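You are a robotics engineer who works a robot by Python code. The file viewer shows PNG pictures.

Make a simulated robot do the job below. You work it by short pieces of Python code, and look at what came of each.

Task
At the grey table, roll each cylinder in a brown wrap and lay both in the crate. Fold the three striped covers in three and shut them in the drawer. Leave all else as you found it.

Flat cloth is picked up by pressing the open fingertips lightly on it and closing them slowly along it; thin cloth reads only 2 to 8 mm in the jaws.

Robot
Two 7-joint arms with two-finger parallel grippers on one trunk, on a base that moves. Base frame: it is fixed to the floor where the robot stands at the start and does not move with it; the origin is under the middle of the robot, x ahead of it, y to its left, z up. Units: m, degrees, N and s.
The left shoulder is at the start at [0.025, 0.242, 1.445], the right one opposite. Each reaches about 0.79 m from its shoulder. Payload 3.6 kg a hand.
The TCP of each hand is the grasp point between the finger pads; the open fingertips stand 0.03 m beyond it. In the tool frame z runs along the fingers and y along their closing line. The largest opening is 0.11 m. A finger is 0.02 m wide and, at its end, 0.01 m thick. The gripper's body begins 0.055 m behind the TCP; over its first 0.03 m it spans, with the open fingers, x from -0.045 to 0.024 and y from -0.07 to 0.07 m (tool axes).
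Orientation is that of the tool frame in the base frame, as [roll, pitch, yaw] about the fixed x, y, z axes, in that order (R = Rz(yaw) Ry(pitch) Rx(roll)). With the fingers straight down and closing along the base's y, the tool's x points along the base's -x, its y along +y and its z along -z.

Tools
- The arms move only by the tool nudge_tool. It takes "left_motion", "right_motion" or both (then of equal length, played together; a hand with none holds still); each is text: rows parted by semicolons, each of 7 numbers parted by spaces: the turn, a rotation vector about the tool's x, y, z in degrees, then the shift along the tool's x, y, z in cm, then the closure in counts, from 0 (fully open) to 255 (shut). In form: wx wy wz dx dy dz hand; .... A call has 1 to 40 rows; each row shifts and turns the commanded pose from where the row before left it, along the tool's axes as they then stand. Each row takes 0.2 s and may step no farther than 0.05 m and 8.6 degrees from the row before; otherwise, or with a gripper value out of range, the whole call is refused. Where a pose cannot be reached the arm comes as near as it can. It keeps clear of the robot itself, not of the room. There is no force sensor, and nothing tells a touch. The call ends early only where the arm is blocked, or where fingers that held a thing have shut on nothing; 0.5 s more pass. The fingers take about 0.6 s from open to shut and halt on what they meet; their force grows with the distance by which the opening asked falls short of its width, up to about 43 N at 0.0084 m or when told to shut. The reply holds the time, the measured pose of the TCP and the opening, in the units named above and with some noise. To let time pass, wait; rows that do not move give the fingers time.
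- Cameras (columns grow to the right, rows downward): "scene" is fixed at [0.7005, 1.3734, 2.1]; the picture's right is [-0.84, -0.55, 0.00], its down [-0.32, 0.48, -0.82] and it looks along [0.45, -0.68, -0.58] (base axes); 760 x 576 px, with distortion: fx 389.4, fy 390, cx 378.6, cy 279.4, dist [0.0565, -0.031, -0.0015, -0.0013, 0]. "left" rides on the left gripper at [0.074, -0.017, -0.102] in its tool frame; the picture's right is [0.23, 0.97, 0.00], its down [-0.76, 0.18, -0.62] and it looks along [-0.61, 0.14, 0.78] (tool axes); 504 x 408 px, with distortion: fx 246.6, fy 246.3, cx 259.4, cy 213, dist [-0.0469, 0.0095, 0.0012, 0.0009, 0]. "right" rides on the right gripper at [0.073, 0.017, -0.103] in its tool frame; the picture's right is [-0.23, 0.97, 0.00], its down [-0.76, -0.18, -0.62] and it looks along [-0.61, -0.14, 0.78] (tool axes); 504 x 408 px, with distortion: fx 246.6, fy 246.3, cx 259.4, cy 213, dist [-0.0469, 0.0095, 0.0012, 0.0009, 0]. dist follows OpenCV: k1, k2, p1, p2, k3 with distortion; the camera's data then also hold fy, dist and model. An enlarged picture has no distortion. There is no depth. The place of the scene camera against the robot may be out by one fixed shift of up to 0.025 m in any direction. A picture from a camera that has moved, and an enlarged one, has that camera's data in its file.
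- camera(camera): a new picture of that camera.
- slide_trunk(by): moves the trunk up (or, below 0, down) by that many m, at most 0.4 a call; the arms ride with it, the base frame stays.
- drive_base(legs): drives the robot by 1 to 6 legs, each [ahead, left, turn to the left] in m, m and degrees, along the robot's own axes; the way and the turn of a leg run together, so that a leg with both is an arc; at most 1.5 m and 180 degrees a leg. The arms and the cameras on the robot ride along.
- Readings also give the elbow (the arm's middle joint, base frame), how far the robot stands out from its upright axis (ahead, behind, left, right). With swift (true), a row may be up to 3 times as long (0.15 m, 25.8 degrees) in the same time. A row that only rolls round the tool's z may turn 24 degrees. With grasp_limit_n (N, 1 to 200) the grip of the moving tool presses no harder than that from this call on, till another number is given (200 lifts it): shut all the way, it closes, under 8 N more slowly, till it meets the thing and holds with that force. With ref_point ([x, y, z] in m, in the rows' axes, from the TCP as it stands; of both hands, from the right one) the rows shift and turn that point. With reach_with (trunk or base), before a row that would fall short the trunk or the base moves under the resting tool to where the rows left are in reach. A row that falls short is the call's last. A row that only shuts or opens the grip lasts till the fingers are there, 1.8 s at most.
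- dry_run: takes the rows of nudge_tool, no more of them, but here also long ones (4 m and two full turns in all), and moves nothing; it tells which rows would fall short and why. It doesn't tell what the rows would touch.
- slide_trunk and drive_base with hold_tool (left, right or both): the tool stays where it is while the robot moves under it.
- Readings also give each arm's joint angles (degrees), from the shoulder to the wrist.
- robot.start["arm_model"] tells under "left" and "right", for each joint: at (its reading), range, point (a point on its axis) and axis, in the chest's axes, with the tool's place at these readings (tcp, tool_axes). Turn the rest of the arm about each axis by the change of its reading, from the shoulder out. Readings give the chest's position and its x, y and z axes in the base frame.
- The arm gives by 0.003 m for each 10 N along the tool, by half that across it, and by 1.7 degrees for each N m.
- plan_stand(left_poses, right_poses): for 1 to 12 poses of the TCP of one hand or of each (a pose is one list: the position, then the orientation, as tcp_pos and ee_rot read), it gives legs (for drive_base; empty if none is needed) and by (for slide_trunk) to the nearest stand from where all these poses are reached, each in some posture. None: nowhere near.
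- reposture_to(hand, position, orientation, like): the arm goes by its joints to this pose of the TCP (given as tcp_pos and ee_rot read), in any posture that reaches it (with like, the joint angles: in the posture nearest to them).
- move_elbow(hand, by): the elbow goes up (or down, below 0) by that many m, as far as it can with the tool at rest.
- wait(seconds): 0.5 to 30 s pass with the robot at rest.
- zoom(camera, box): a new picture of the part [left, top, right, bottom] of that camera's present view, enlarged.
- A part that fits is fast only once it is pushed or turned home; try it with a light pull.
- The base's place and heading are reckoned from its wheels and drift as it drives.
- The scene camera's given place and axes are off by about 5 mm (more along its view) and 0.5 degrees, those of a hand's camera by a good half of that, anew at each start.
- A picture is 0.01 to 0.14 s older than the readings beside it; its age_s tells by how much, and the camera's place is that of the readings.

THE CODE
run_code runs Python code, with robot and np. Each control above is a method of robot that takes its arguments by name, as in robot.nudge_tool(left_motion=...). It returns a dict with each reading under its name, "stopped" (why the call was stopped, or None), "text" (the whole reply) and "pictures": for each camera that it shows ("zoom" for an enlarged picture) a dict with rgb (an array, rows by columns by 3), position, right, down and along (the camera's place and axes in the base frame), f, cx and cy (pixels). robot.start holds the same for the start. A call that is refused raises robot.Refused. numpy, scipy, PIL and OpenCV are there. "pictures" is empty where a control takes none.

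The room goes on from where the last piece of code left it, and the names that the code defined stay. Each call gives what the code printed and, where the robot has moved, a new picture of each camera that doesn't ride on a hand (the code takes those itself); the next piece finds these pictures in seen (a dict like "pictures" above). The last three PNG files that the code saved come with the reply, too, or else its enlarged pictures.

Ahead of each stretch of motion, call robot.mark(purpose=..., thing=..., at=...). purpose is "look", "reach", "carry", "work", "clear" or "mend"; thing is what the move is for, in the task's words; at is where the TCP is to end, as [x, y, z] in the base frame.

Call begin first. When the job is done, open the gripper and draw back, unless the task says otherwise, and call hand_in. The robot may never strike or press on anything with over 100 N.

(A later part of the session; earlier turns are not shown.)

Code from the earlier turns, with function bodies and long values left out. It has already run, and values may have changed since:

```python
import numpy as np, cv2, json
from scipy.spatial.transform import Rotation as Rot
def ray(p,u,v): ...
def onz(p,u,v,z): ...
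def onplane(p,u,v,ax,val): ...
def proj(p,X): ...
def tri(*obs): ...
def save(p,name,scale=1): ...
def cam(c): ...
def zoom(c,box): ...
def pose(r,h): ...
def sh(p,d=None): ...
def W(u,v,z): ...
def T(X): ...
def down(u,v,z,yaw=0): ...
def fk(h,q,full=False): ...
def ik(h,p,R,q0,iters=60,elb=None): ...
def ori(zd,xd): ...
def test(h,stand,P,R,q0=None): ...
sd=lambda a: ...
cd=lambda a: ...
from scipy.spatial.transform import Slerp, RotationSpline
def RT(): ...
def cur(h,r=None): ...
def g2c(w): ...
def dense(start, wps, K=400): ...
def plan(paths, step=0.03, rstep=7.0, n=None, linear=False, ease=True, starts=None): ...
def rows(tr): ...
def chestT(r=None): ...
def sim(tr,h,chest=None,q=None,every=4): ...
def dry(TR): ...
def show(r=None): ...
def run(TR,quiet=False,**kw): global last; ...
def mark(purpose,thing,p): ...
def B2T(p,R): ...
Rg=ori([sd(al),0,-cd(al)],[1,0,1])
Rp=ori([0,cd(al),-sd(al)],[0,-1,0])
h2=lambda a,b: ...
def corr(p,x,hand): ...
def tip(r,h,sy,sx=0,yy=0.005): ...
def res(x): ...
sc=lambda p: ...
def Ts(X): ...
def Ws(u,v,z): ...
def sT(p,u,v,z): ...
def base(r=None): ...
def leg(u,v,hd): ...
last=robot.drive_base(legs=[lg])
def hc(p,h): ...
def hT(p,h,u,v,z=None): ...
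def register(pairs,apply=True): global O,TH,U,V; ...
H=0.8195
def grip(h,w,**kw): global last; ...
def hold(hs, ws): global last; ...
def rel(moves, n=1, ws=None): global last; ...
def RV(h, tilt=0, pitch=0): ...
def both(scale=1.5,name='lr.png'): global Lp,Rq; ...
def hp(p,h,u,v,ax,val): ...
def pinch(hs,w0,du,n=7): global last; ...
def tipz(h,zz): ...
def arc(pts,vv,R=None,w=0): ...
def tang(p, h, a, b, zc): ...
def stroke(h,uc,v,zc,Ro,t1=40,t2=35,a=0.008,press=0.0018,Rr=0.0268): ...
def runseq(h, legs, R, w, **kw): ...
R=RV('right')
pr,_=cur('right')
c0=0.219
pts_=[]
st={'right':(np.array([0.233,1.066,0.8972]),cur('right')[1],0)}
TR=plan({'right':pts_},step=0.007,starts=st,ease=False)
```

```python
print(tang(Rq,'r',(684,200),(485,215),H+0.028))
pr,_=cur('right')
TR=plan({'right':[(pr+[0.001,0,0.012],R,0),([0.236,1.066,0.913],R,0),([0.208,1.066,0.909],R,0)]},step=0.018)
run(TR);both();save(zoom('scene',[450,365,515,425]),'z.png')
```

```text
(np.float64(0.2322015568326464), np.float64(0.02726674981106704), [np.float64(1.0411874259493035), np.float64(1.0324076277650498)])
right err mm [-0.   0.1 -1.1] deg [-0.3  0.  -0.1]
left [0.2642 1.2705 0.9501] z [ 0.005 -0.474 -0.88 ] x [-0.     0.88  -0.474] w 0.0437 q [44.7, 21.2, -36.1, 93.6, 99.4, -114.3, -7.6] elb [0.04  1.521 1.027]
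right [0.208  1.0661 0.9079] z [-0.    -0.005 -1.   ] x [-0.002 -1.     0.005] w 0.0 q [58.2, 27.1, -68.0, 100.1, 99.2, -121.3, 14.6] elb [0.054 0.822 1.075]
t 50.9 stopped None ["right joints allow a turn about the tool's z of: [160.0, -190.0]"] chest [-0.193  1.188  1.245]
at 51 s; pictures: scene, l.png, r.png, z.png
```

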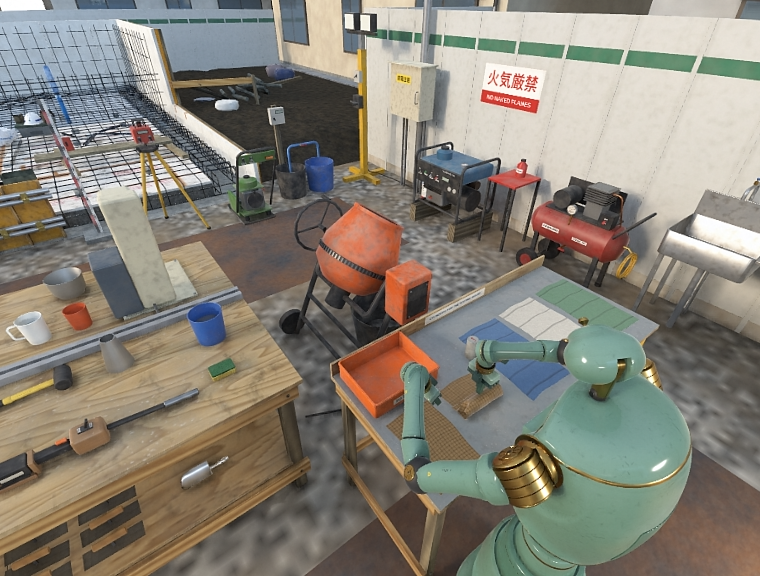

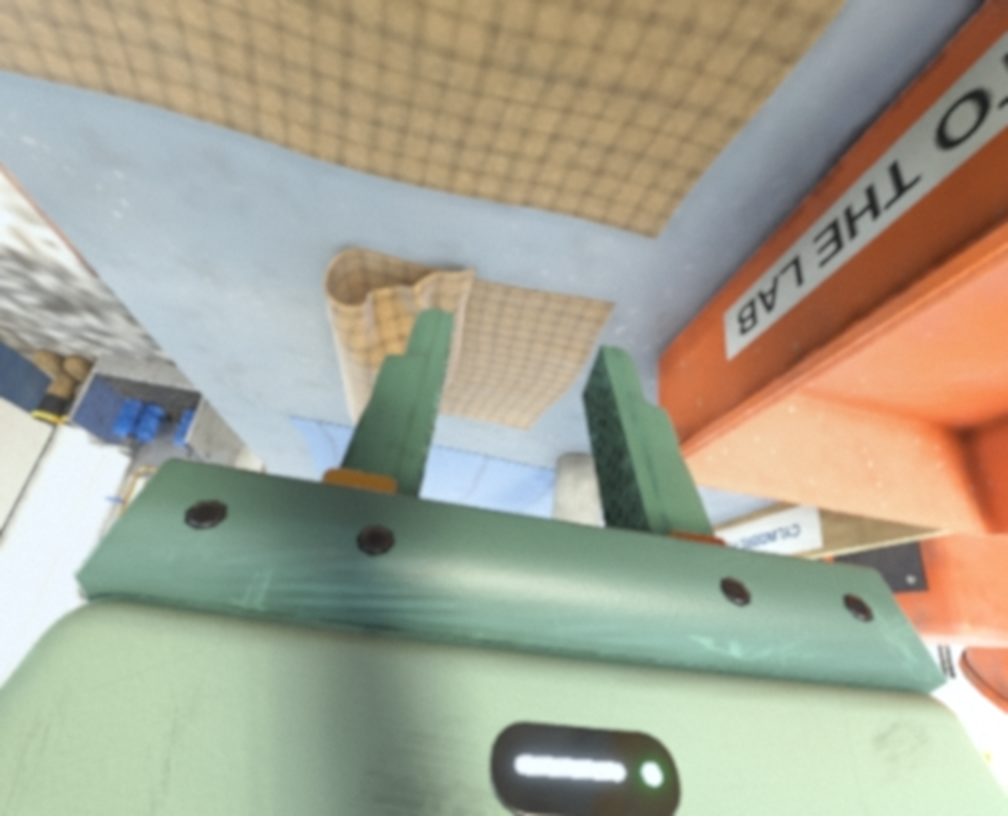

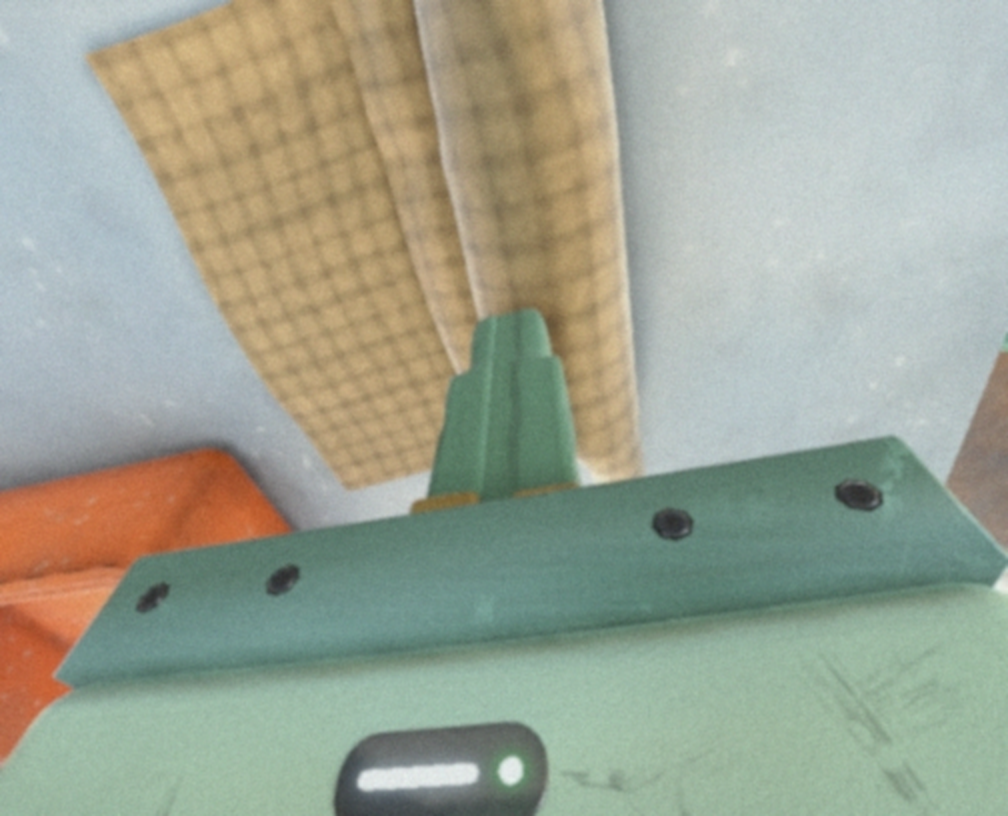

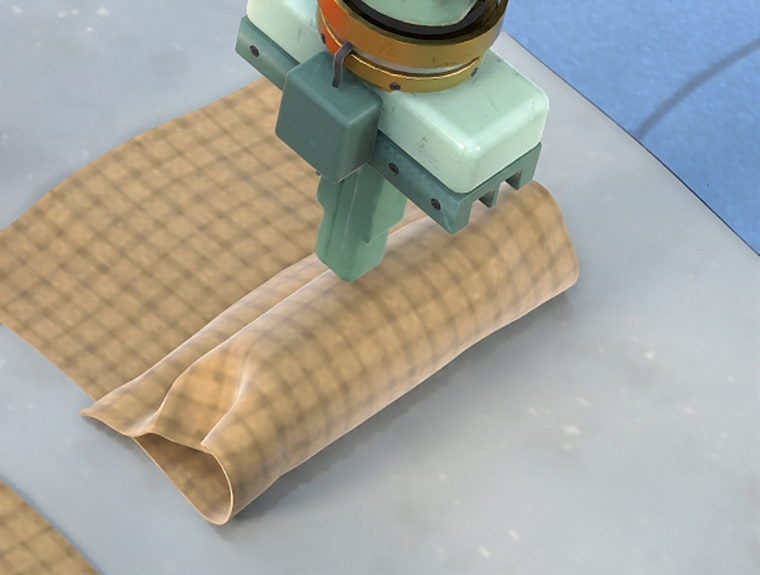

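```python
print(tang(Rq,'r',(622,200),(453,215),H+0.027))
def stroke2(uc,v,ztop,Ro=0.028,w=0.032,t1=40,t2=35,f=0.008,Rr=0.0272,rise=lambda c:0):
    tv=np.degrees(np.arcsin(w/2/Ro));P=[];c=uc
    def seg(a,b,off,n=4):
        nonlocal c
        c0=c
        for th in np.linspace(a,b,n):
            c=c0+Rr*np.radians(th-a);p=np.array([c+Ro*sd(th)+off,v,ztop-Ro*(1-cd(th))+rise(c)])
            if not P or np.linalg.norm(p-P[-1])>1e-4:P.append(p)
    seg(-t1,0,-w/2-f);c+=f;seg(0,tv,-w/2);seg(-tv,0,w/2);c+=f
    if t2>0:seg(0,t2,w/2+f)
    else:P.append(np.array([c+w/2+f,v,ztop+rise(c)]))
    return P,c
uc=0.195
P,ce=stroke2(uc,1.066,0.897,rise=lambda c:np.interp(c,[0.225,0.245],[0,0.002]),t2=20);print(np.array(P),ce)
TR=runseq('right',[([(np.array([0.175,1.066,0.908]),R,0.02),(P[0]+[-0.006,0,0.006],R,0.032),(P[0],R,0.032)],0.018,False),(P[1:],0.008,False)],R,0.032)
print(len(TR['right']))
mark('work','first cylinder in its wrap',P[-1])
run(TR);both();save(zoom('scene',[440,355,515,425]),'z.png')
```

```text
(np.float64(0.1949619756339319), np.float64(0.026212017926592425), [np.float64(1.0425483834678146), np.float64(1.0346533581579476)])
[[0.153  1.066  0.8904]
 [0.1648 1.066  0.894 ]
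 [0.1772 1.066  0.8962]
 [0.19   1.066  0.897 ]
 [0.206  1.066  0.897 ]
 [0.2171 1.066  0.8967]
 [0.2281 1.066  0.8955]
 [0.2385 1.066  0.8933]
 [0.249  1.066  0.8966]
 [0.2599 1.066  0.8984]
 [0.2711 1.066  0.899 ]
 [0.2871 1.066  0.899 ]
 [0.2935 1.066  0.8988]
 [0.2999 1.066  0.8982]
 [0.3061 1.066  0.8973]] 0.2725723328852629
26
right err mm [0.5 0.5 2.4] deg [-0.1  0.2  0.4]
left [0.2641 1.2706 0.9503] z [ 0.005 -0.474 -0.88 ] x [-0.     0.88  -0.474] w 0.0437 q [44.7, 21.2, -36.1, 93.6, 99.3, -114.2, -7.6] elb [0.04  1.521 1.027]
right [0.3066 1.0665 0.8997] z [-0.003 -0.002 -1.   ] x [ 0.007 -1.     0.002] w 0.0319 q [63.3, 15.7, -63.4, 70.4, 93.2, -114.7, -7.6] elb [0.086 0.88  1.089]
t 56.3 stopped None ["right joints allow a turn about the tool's z of: [180.0, -160.0]"] chest [-0.193  1.188  1.245]
at 56 s; pictures: scene, l.png, r.png, z.png
```

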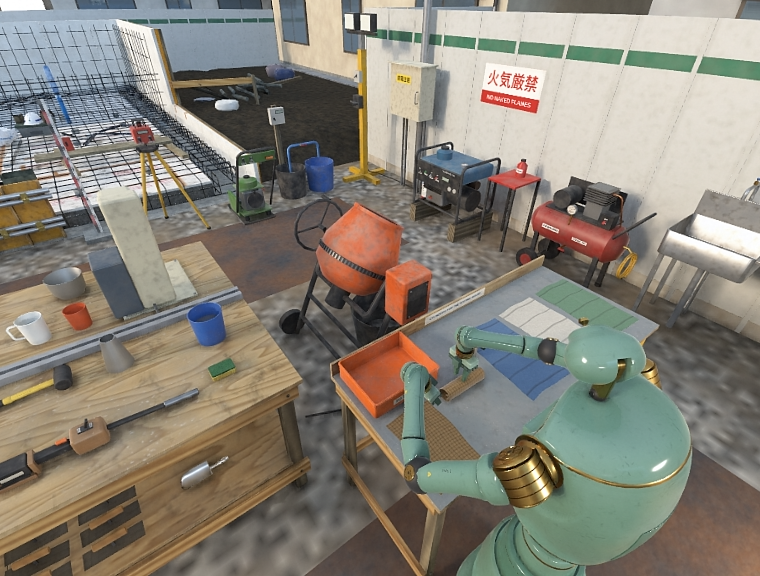

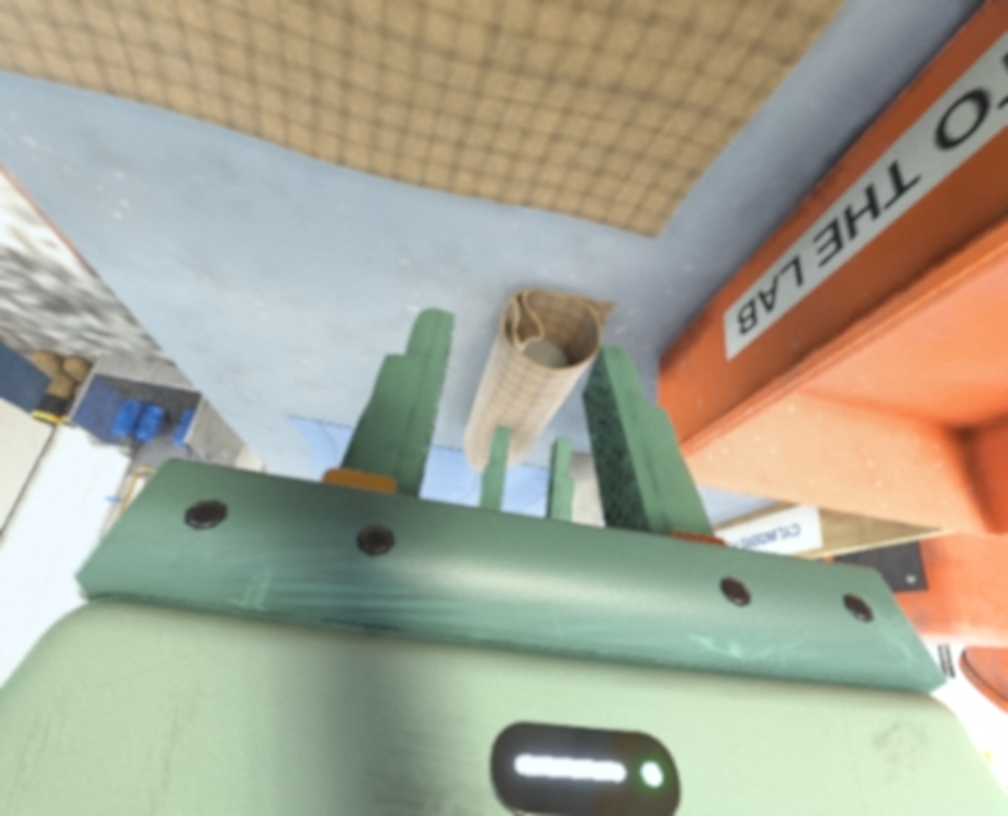

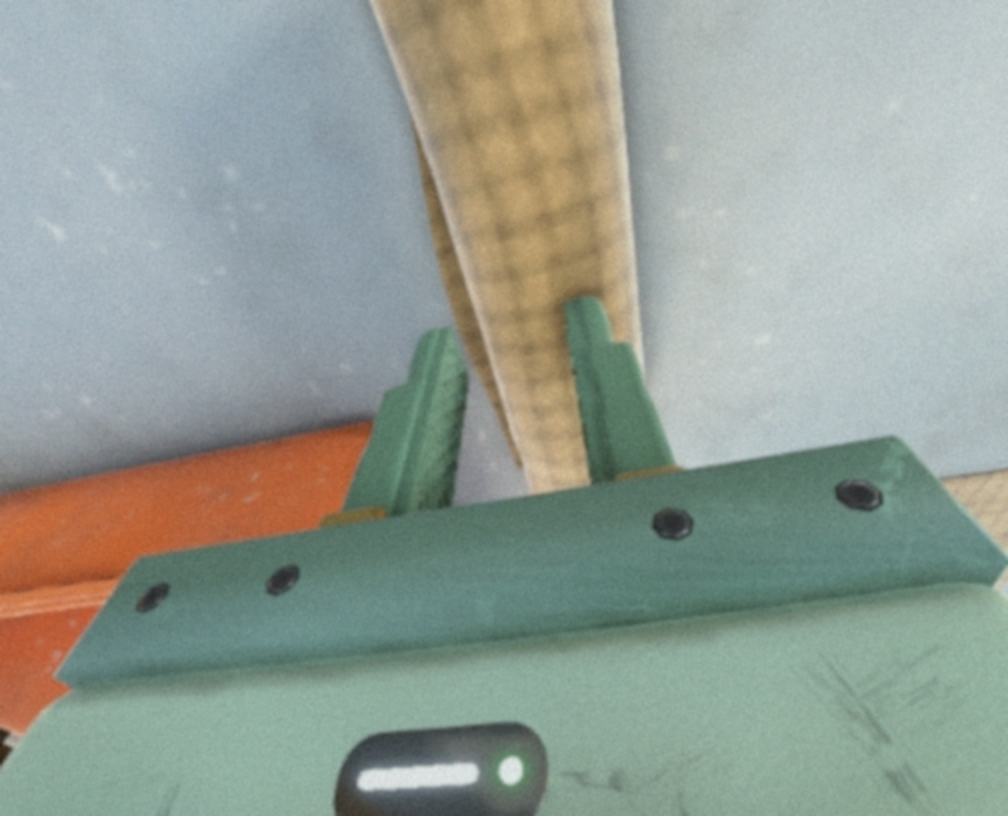

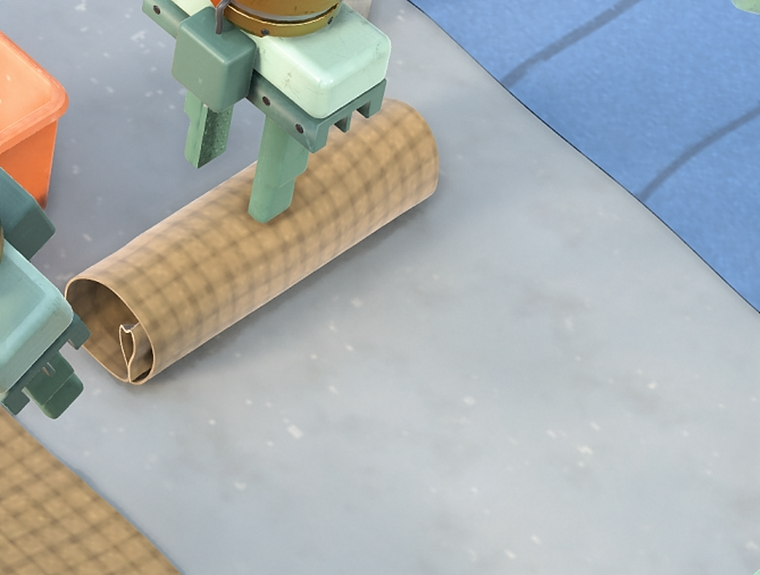

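```python
print(tang(Rq,'r',(627,180),(442,200),H+0.029))
c0=0.294;pts_=[([c0+0.008+0.016+0.008,1.066,0.8973],R,0.032)]
for th in(15,30,45):
    c=c0+0.008+0.028*np.radians(th);pts_.append(([c+0.029*sd(th)+0.024,1.066,0.8973-0.029*(1-cd(th))],R,0.032))
print([np.round(p[0],4) for p in pts_])
st={'right':(P[-1],cur('right')[1],0.032)}
TR=plan({'right':pts_},step=0.008,starts=st,ease=False)
sim(TR['right'],'right');dry(TR)
```

```text
(np.float64(0.29378635645971235), np.float64(0.026482455874881346), [np.float64(1.0350308722752573), np.float64(1.0283758889331367)])
[array([0.326 , 1.066 , 0.8973]), array([0.3408, 1.066 , 0.8963]), array([0.3552, 1.066 , 0.8934]), array([0.3685, 1.066 , 0.8888])]
  right 0 [0.306 1.066 0.897] [  64.   16.  -65.   70.   94. -113.   -8.] 0.0 0.0 elb [0.09 0.88 1.09]
  right 4 [0.338 1.066 0.897] [  69.   12.  -68.   58.   94. -107.  -16.] 0.0 0.0 elb [0.1  0.9  1.11]
  right 8 [0.368 1.066 0.889] [  72.    4.  -68.   39.   91. -101.  -28.] 0.0 0.0 elb [0.11 0.94 1.13]
DRY every row is in reach
at 56 s; pictures: scene
```

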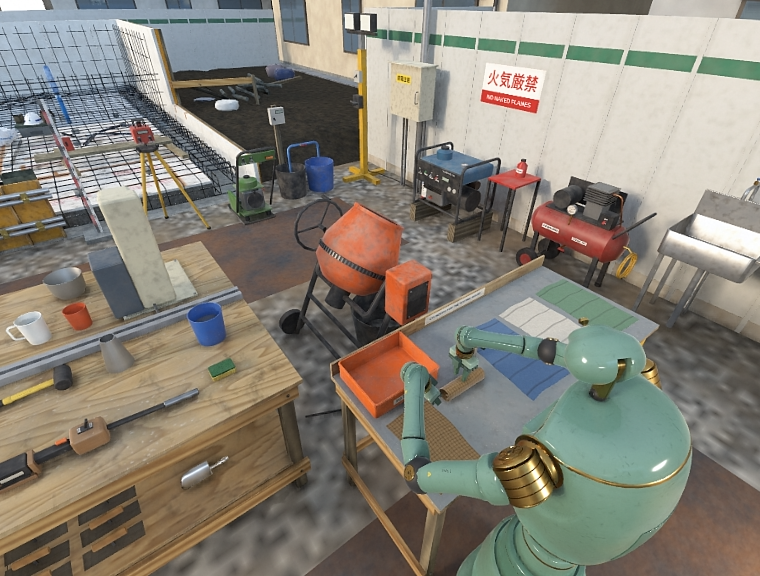

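```python
mark('work','first cylinder in its wrap',pts_[-1][0])
run(TR);both();save(zoom('scene',[435,350,505,415]),'z.png')
```

```text
right err mm [1.3 0.1 2.7] deg [ 0.4 -0.  -0.1]
left [0.2643 1.2707 0.95  ] z [ 0.005 -0.474 -0.88 ] x [-0.     0.88  -0.474] w 0.0437 q [44.7, 21.2, -36.1, 93.6, 99.3, -114.3, -7.6] elb [0.04  1.521 1.027]
right [0.3698 1.0661 0.8915] z [ 0.     0.007 -1.   ] x [-0.002 -1.    -0.007] w 0.0316 q [69.9, 3.6, -60.8, 39.9, 86.0, -103.7, -28.1] elb [0.108 0.945 1.119]
t 58.3 stopped None ["right joints allow a turn about the tool's z of: [200.0, -140.0]"] chest [-0.193  1.188  1.245]
at 58 s; pictures: scene, l.png, r.png, z.png
```

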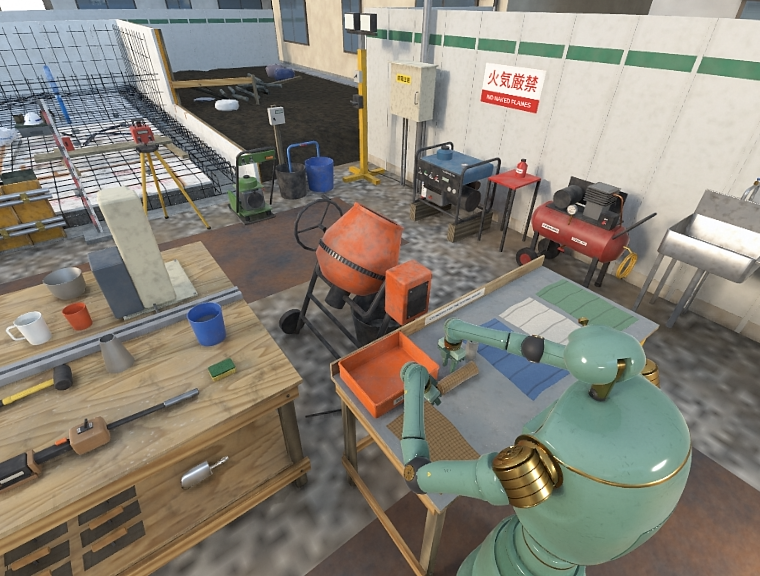

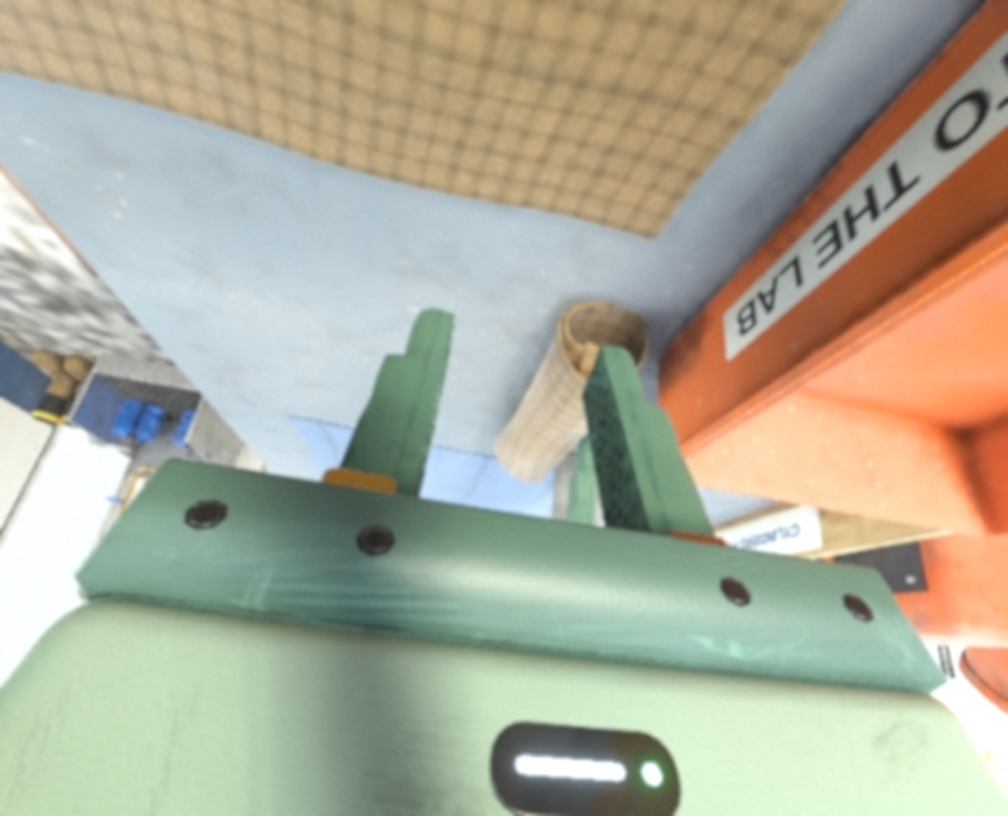

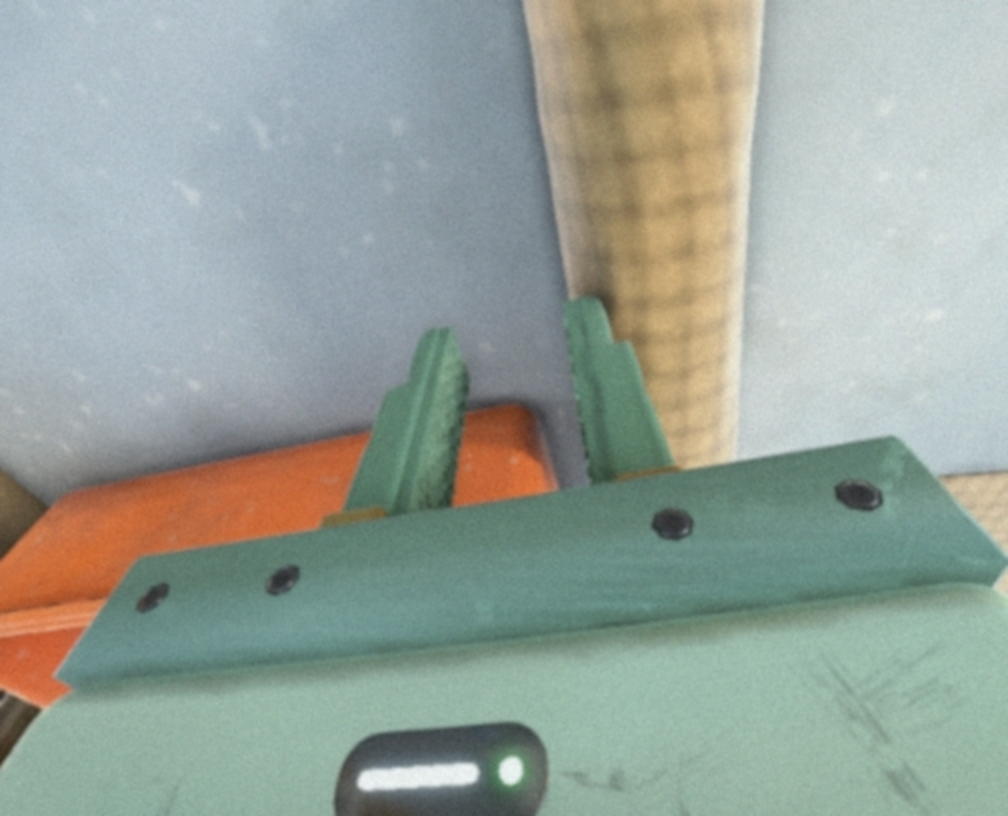

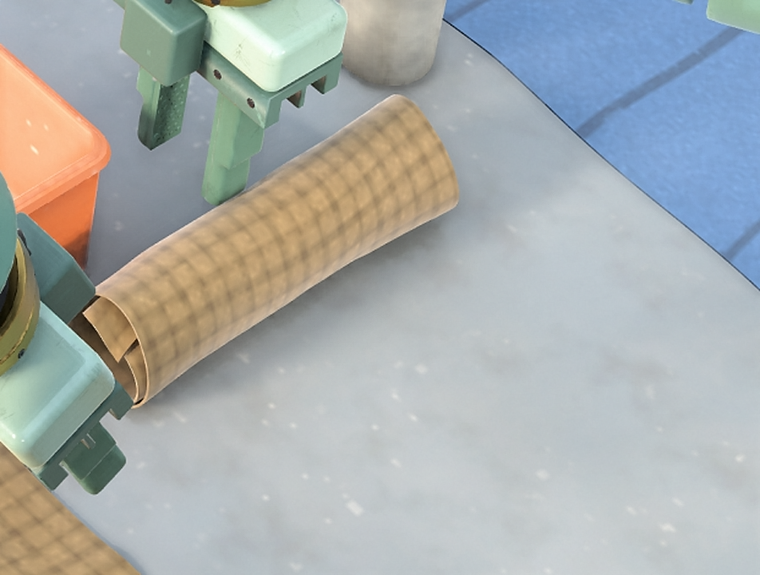

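```python
print(tang(Rq,'r',(751,170),(553,200),H+0.029))
mark('clear','first cylinder in its wrap',(0.36,1.06,0.93))
st={'right':(np.array(pts_[-1][0]),cur('right')[1],0.032)}
TR=plan({'right':[([0.370,1.066,0.895],R,0.032),([0.366,1.062,0.915],RV('right',2,3),0.035)]},step=0.007,starts=st,ease=False)
run(TR);both();save(zoom('scene',[435,350,505,415]),'z.png')
```

```text
(np.float64(0.3256720398687717), np.float64(0.026082785097832784), [np.float64(1.0380467175529073), np.float64(1.033742174165115)])
right err mm [-0.2  0.3  0.5] deg [-0.3 -0.1 -0.2]
left [0.2644 1.2705 0.95  ] z [ 0.005 -0.474 -0.88 ] x [-0.     0.88  -0.474] w 0.0437 q [44.7, 21.2, -36.1, 93.6, 99.4, -114.3, -7.6] elb [0.04  1.521 1.027]
right [0.3658 1.0623 0.9155] z [ 0.054  0.03  -0.998] x [-0.002 -1.    -0.03 ] w 0.035 q [68.5, 9.4, -59.9, 53.1, 87.7, -107.2, -21.3] elb [0.104 0.913 1.113]
t 59.6 stopped None ["right joints allow a turn about the tool's z of: [190.0, -150.0]"] chest [-0.193  1.188  1.245]
at 60 s; pictures: scene, l.png, r.png, z.png
```

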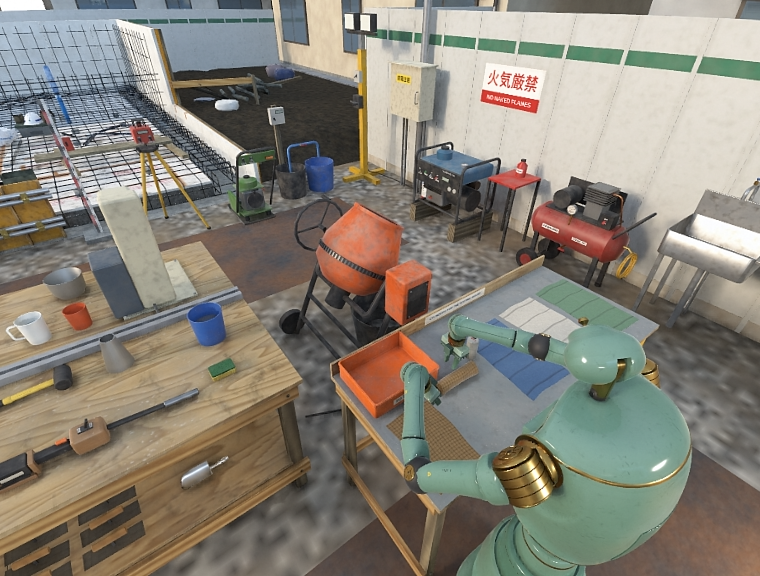

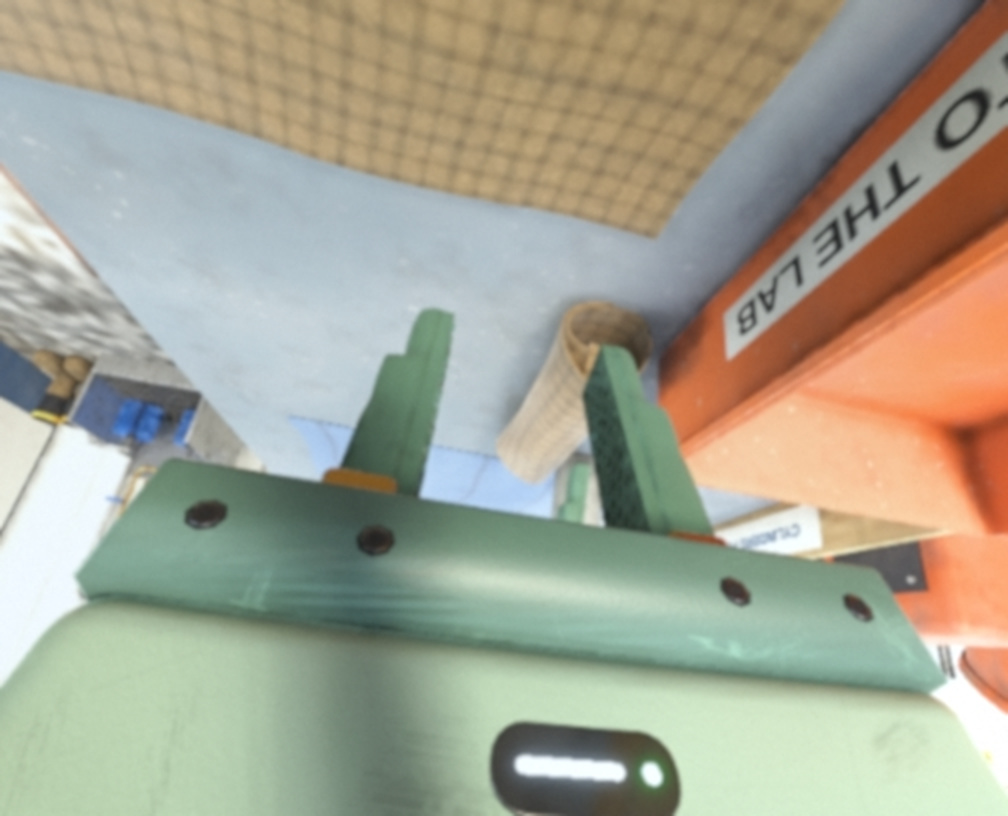

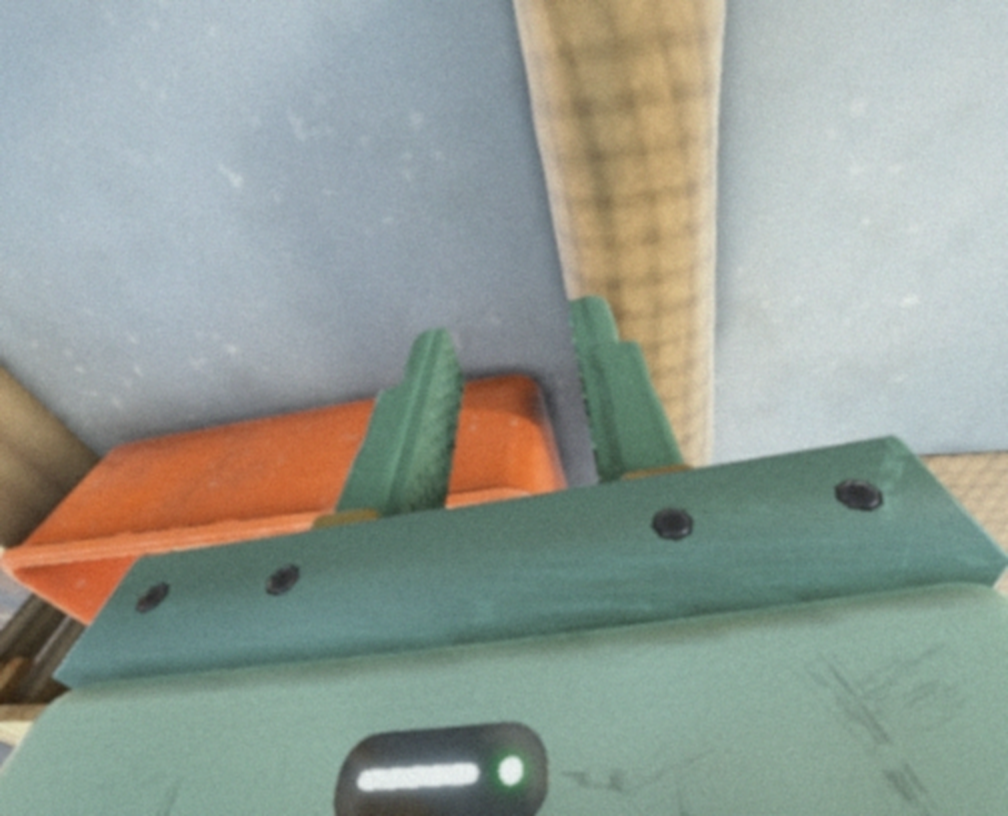

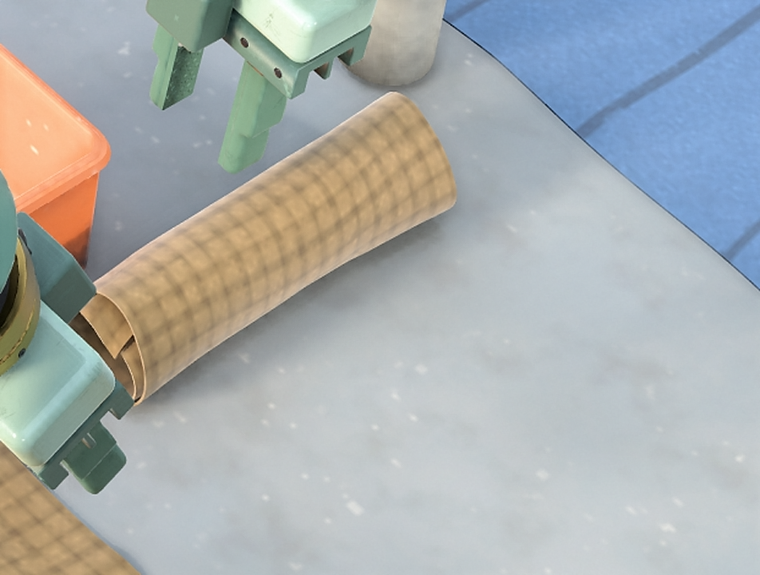

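```python
Rz=lambda a:Rot.from_euler('z',a,degrees=True).as_matrix()
Rg2=Rz(15)@Rg
G=np.array([0.390,0.903,H+0.049]);g=G-0.016*Rg2[:,2]
pr,rr=cur('right');pl,rl=cur('left');S_=Slerp([0,1],Rot.from_matrix([rr,Rg2]))
TR=plan({'right':[([0.335,1.02,0.955],S_(0.25).as_matrix(),0.045),([0.305,0.92,0.95],S_(0.8).as_matrix(),0.07),(G-0.075*Rg2[:,2],Rg2,0.076)],
 'left':[([0.24,1.31,0.955],RV('left',24),0.044),([0.17,1.42,0.95],RV('left',14),0.043),([0.13,1.46,0.945],RV('left',12),0.042)]},step=0.028)
for h in TR:sim(TR[h],h,every=6)
dry(TR)
mark('reach','second cylinder',g)
run(TR);both()
print(proj(hc(Rq,'r'),W(0.390,0.903,H+0.099))*2)
```

```text
right 0 [0.366 1.062 0.916] [  69.   10.  -61.   53.   88. -107.  -21.] 0.0 0.0 elb [0.1  0.91 1.11]
  right 6 [0.331 1.012 0.955] [  70.   29.  -72.   89.   82. -105.  -31.] 0.0 0.0 elb [0.08 0.81 1.13]
  right 12 [0.308 0.947 0.953] [ 63.  48. -75. 109.  54. -83. -66.] 0.0 0.0 elb [0.01 0.73 1.13]
  right 18 [0.327 0.89  0.917] [  57.   59.  -80.  101.   24.  -36. -105.] 0.0 0.0 elb [-0.04  0.69  1.13]
  right 19 [0.331 0.887 0.912] [  58.   59.  -81.   99.   22.  -32. -107.] 0.0 0.0 elb [-0.04  0.69  1.13]
  left 0 [0.264 1.271 0.95 ] [  46.   23.  -39.   93.  100. -111.   -8.] 0.0 0.0 elb [0.04 1.53 1.03]
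  left 6 [0.235 1.318 0.955] [  52.   38.  -51.  103.  105. -104.   -5.] 0.0 0.0 elb [0.04 1.6  1.07]
  left 12 [0.193 1.388 0.952] [ 54.  53. -58. 114. 107. -99.  -6.] 0.0 0.0 elb [0.   1.66 1.12]
  left 18 [0.134 1.456 0.946] [ 50.  70. -61. 125. 104. -92. -10.] 0.0 0.0 elb [-0.06  1.71  1.16]
  left 19 [0.13  1.46  0.945] [ 50.  71. -62. 126. 104. -91. -11.] 0.0 0.0 elb [-0.06  1.71  1.16]
DRY every row is in reach
right err mm [ 0.1 -0.3 -0.8] deg [ 0.2 -0.2  0.2]
left err mm [-0.4  0.4  1.3] deg [-0.1  0.2 -0.1]
left [0.1296 1.4604 0.9463] z [-0.004 -0.21  -0.978] x [ 0.002  0.978 -0.21 ] w 0.0437 q [22.2, 58.2, -25.5, 126.0, 108.4, -115.2, -4.8] elb [-0.087  1.686  1.083]
right [0.3307 0.8868 0.9107] z [ 0.792  0.216 -0.571] x [0.551 0.148 0.821] w 0.0741 q [52.1, 58.3, -74.0, 98.9, 25.1, -32.4, -113.0] elb [-0.044  0.692  1.119]
t 63.8 stopped None ["left joints allow a turn about the tool's z of: [190.0, -180.0]", "right joints allow a turn about the tool's z of: [340.0, -130.0]"] chest [-0.193  1.188  1.245]
[[476.5166 182.3306]]
at 64 s; pictures: scene, l.png, r.png
```

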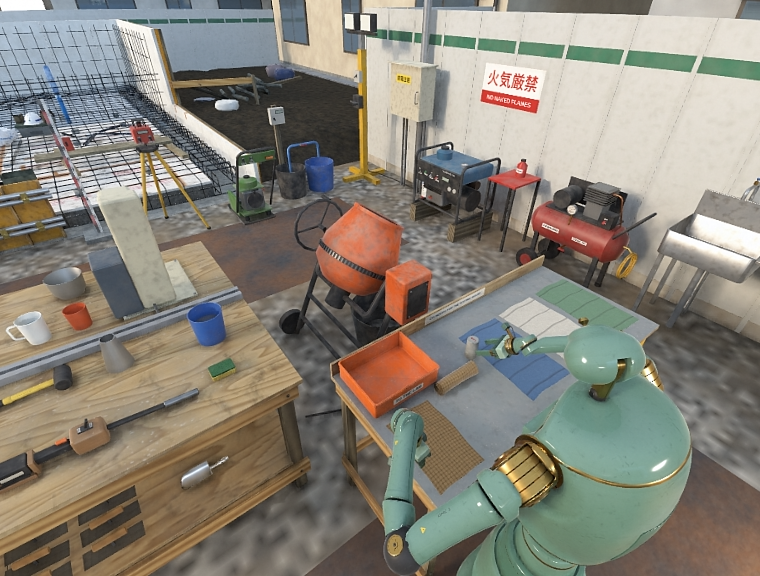

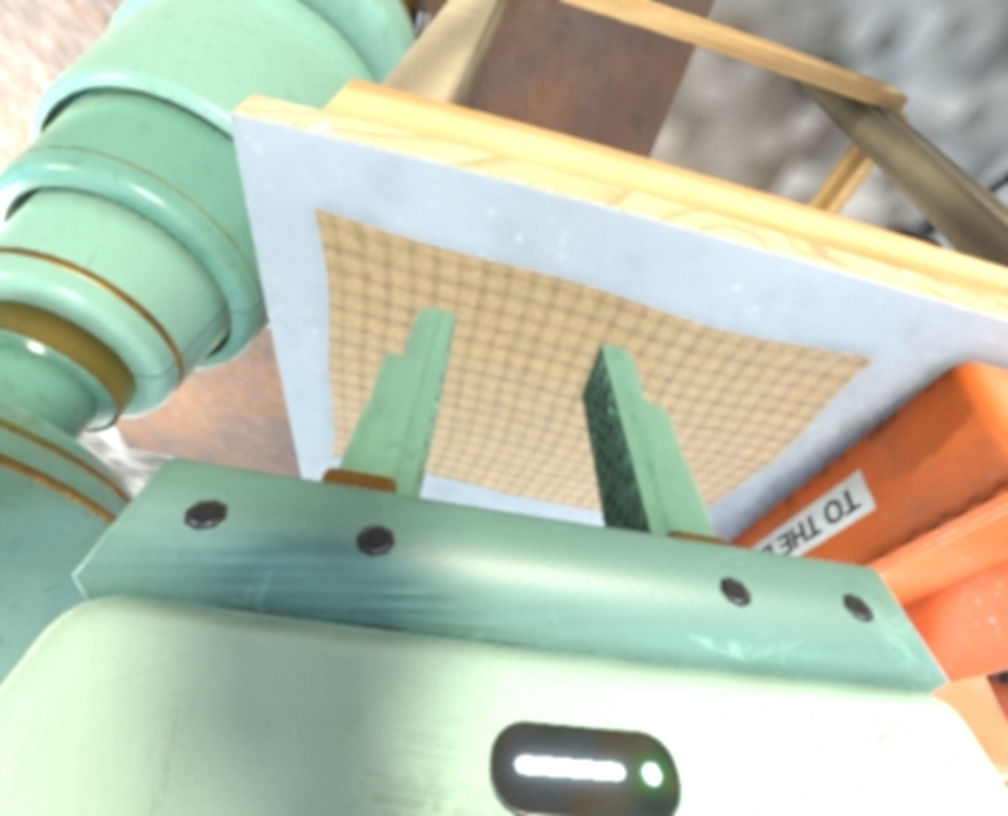

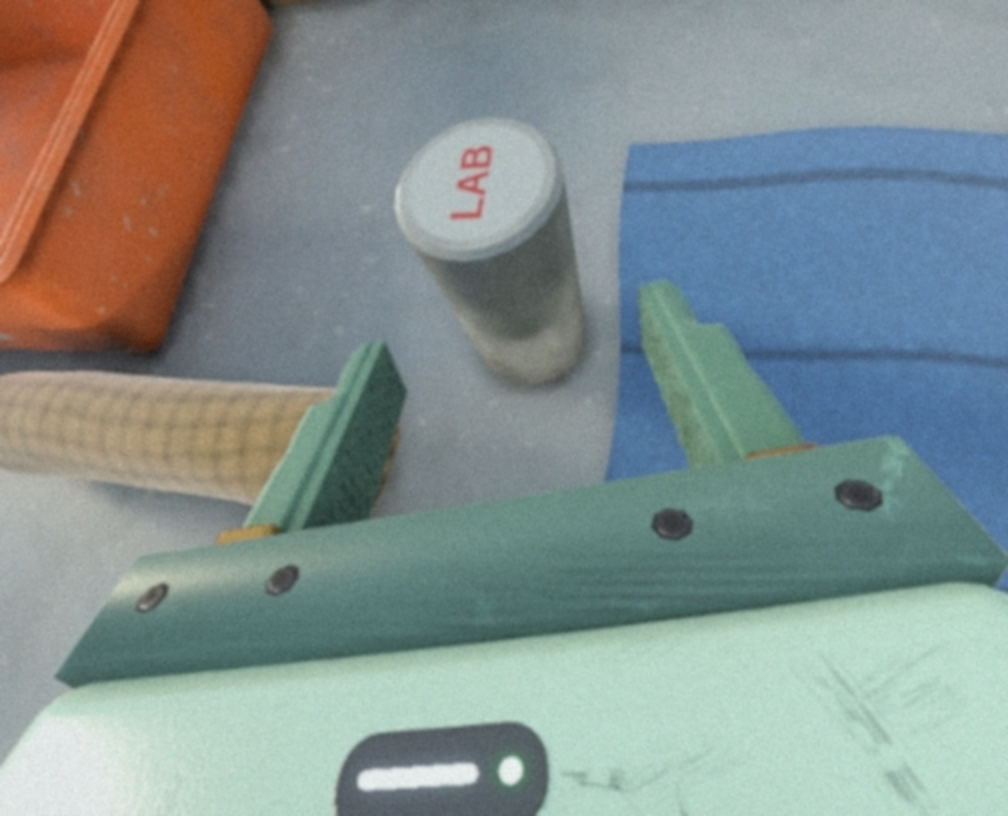

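```python
g=g+np.array([-0.0005,0.0015,0])
run(plan({'right':[(g,Rg2,0.076)]},step=0.02),quiet=True)
hold('right',[0.062,0.053,0.03])
R7=cam('right');save(R7,'z.png',1)
if 0.046<last['right_width']<0.053:
    Pc=np.array([0.195,1.323,H+0.002+0.025]);pc=Pc-0.016*Rp[:,2]
    Rm=Slerp([0,1],Rot.from_matrix([Rg2,Rp]))
    TR=plan({'right':[(g+[-0.012,0.0,0.05],Rm(0.04).as_matrix(),0.03),([0.29,1.02,0.965],Rm(0.45).as_matrix(),0.03),(pc+[0.01,-0.04,0.06],Rm(0.95).as_matrix(),0.03),(pc+[0,0,0.012],Rp,0.03)]},step=0.03,rstep=7)
    sim(TR['right'],'right',every=6);r_=dry(TR)
    if 'every row' in r_['text']:
        mark('carry','second cylinder',pc)
        run(TR);both()
```

```text
grip [0.049] None 66.4
  right 0 [0.377 0.901 0.878] [  57.   48.  -79.   83.   25.  -27. -116.] 0.0 0.0 elb [-0.    0.73  1.1 ]
  right 6 [0.334 0.933 0.953] [ 68.  53. -80. 103.  57. -59. -93.] 0.0 0.0 elb [0.   0.71 1.15]
  right 12 [0.273 1.06  0.963] [ 70.  38. -76. 106.  83. -86. -46.] 0.0 0.0 elb [0.06 0.77 1.13]
  right 18 [0.218 1.226 0.936] [ 65.  16. -76.  94.  89. -83. -12.] 0.0 0.0 elb [0.09 0.88 1.09]
  right 23 [0.195 1.314 0.872] [ 54.   4. -75.  78.  82. -69.  -8.] 0.0 0.0 elb [0.06 0.95 1.04]
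DRY every row is in reach
right err mm [ 0.3  0.2 -0.2] deg [-0.  -0.  -0.2]
left [0.1303 1.4607 0.9461] z [-0.004 -0.21  -0.978] x [ 0.002  0.978 -0.21 ] w 0.0437 q [22.4, 58.2, -25.6, 125.9, 108.5, -115.3, -4.8] elb [-0.087  1.686  1.083]
right [0.1953 1.314  0.8714] z [ 0.002  0.574 -0.819] x [-0.003 -0.819 -0.574] w 0.049 q [54.7, 3.8, -75.1, 78.1, 81.8, -69.1, -7.9] elb [0.062 0.947 1.043]
t 71.4 stopped None ["right joints allow a turn about the tool's z of: [180.0, -160.0]"] chest [-0.193  1.189  1.245]
at 71 s; pictures: scene, z.png, l.png, r.png
```

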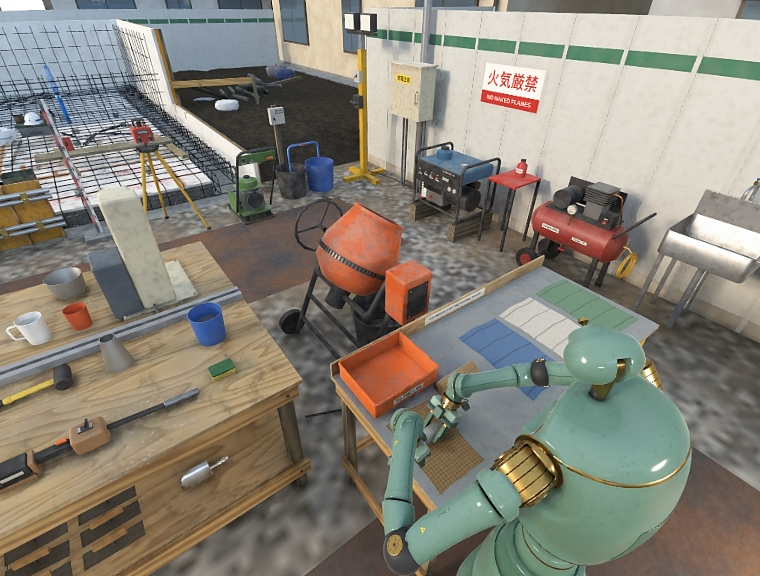

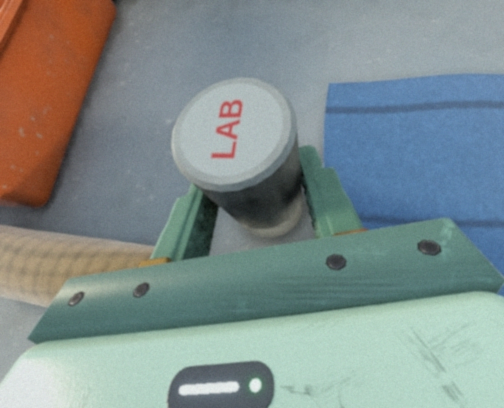

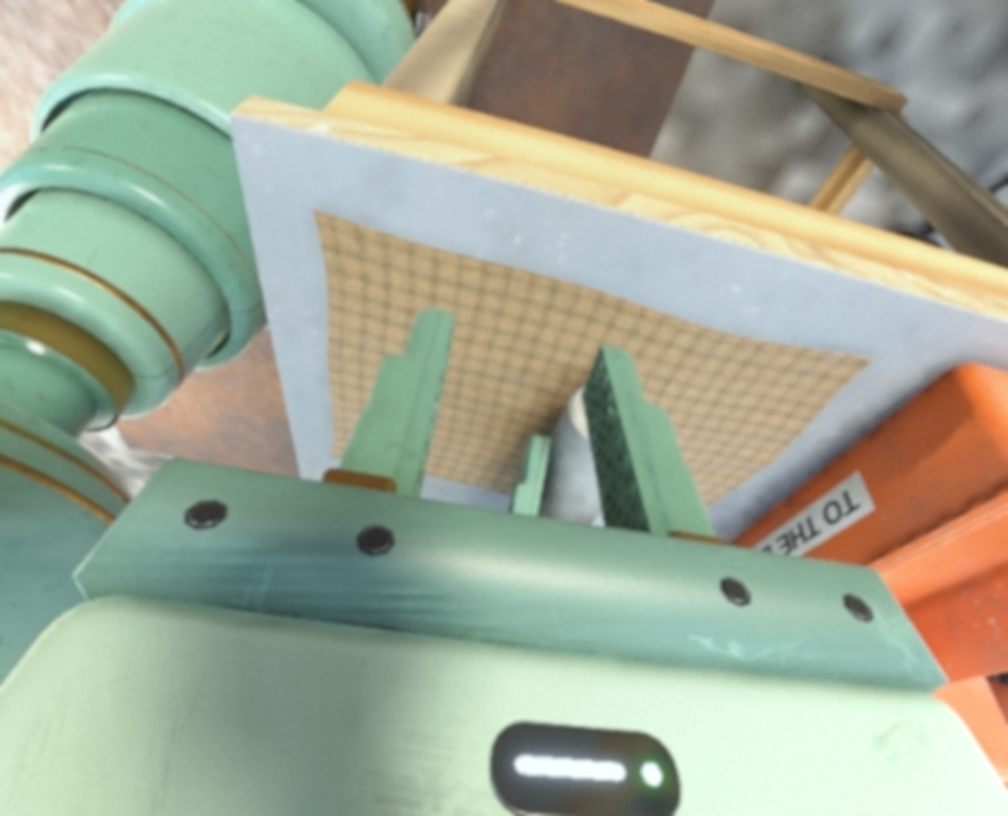

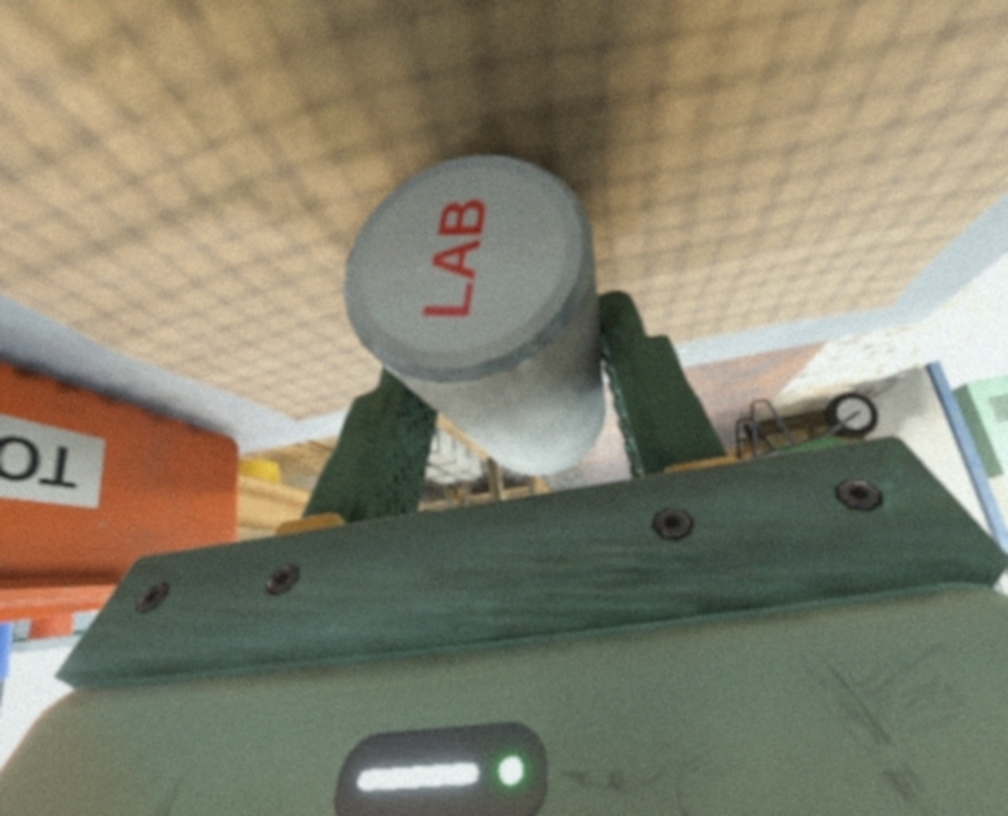

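```python
print('A corners',hT(Lp,'l',*h2(315,210),H+.002),hT(Lp,'l',*h2(870,360),H+.002),hT(Lp,'l',*h2(327,280),H+.002),hT(Lp,'l',*h2(232,113),H))
rel({'right':[0,0,-0.012]},n=3)
mark('clear','second cylinder',(0.195,1.29,0.92))
hold('right',[0.046,0.052,0.06,0.072])
both()
```

```text
A corners [0.032  1.4352 0.8215] [0.3208 1.4242 0.8215] [0.0347 1.3987 0.8215] [0.0018 1.4679 0.8195]
right [0.1954 1.3142 0.8595] moved mm [  0.2   0.2 -11.9] asked [  0.   0. -12.] w 0.049 None
grip [0.0722] None 73.7
at 74 s; pictures: scene, l.png, r.png
```

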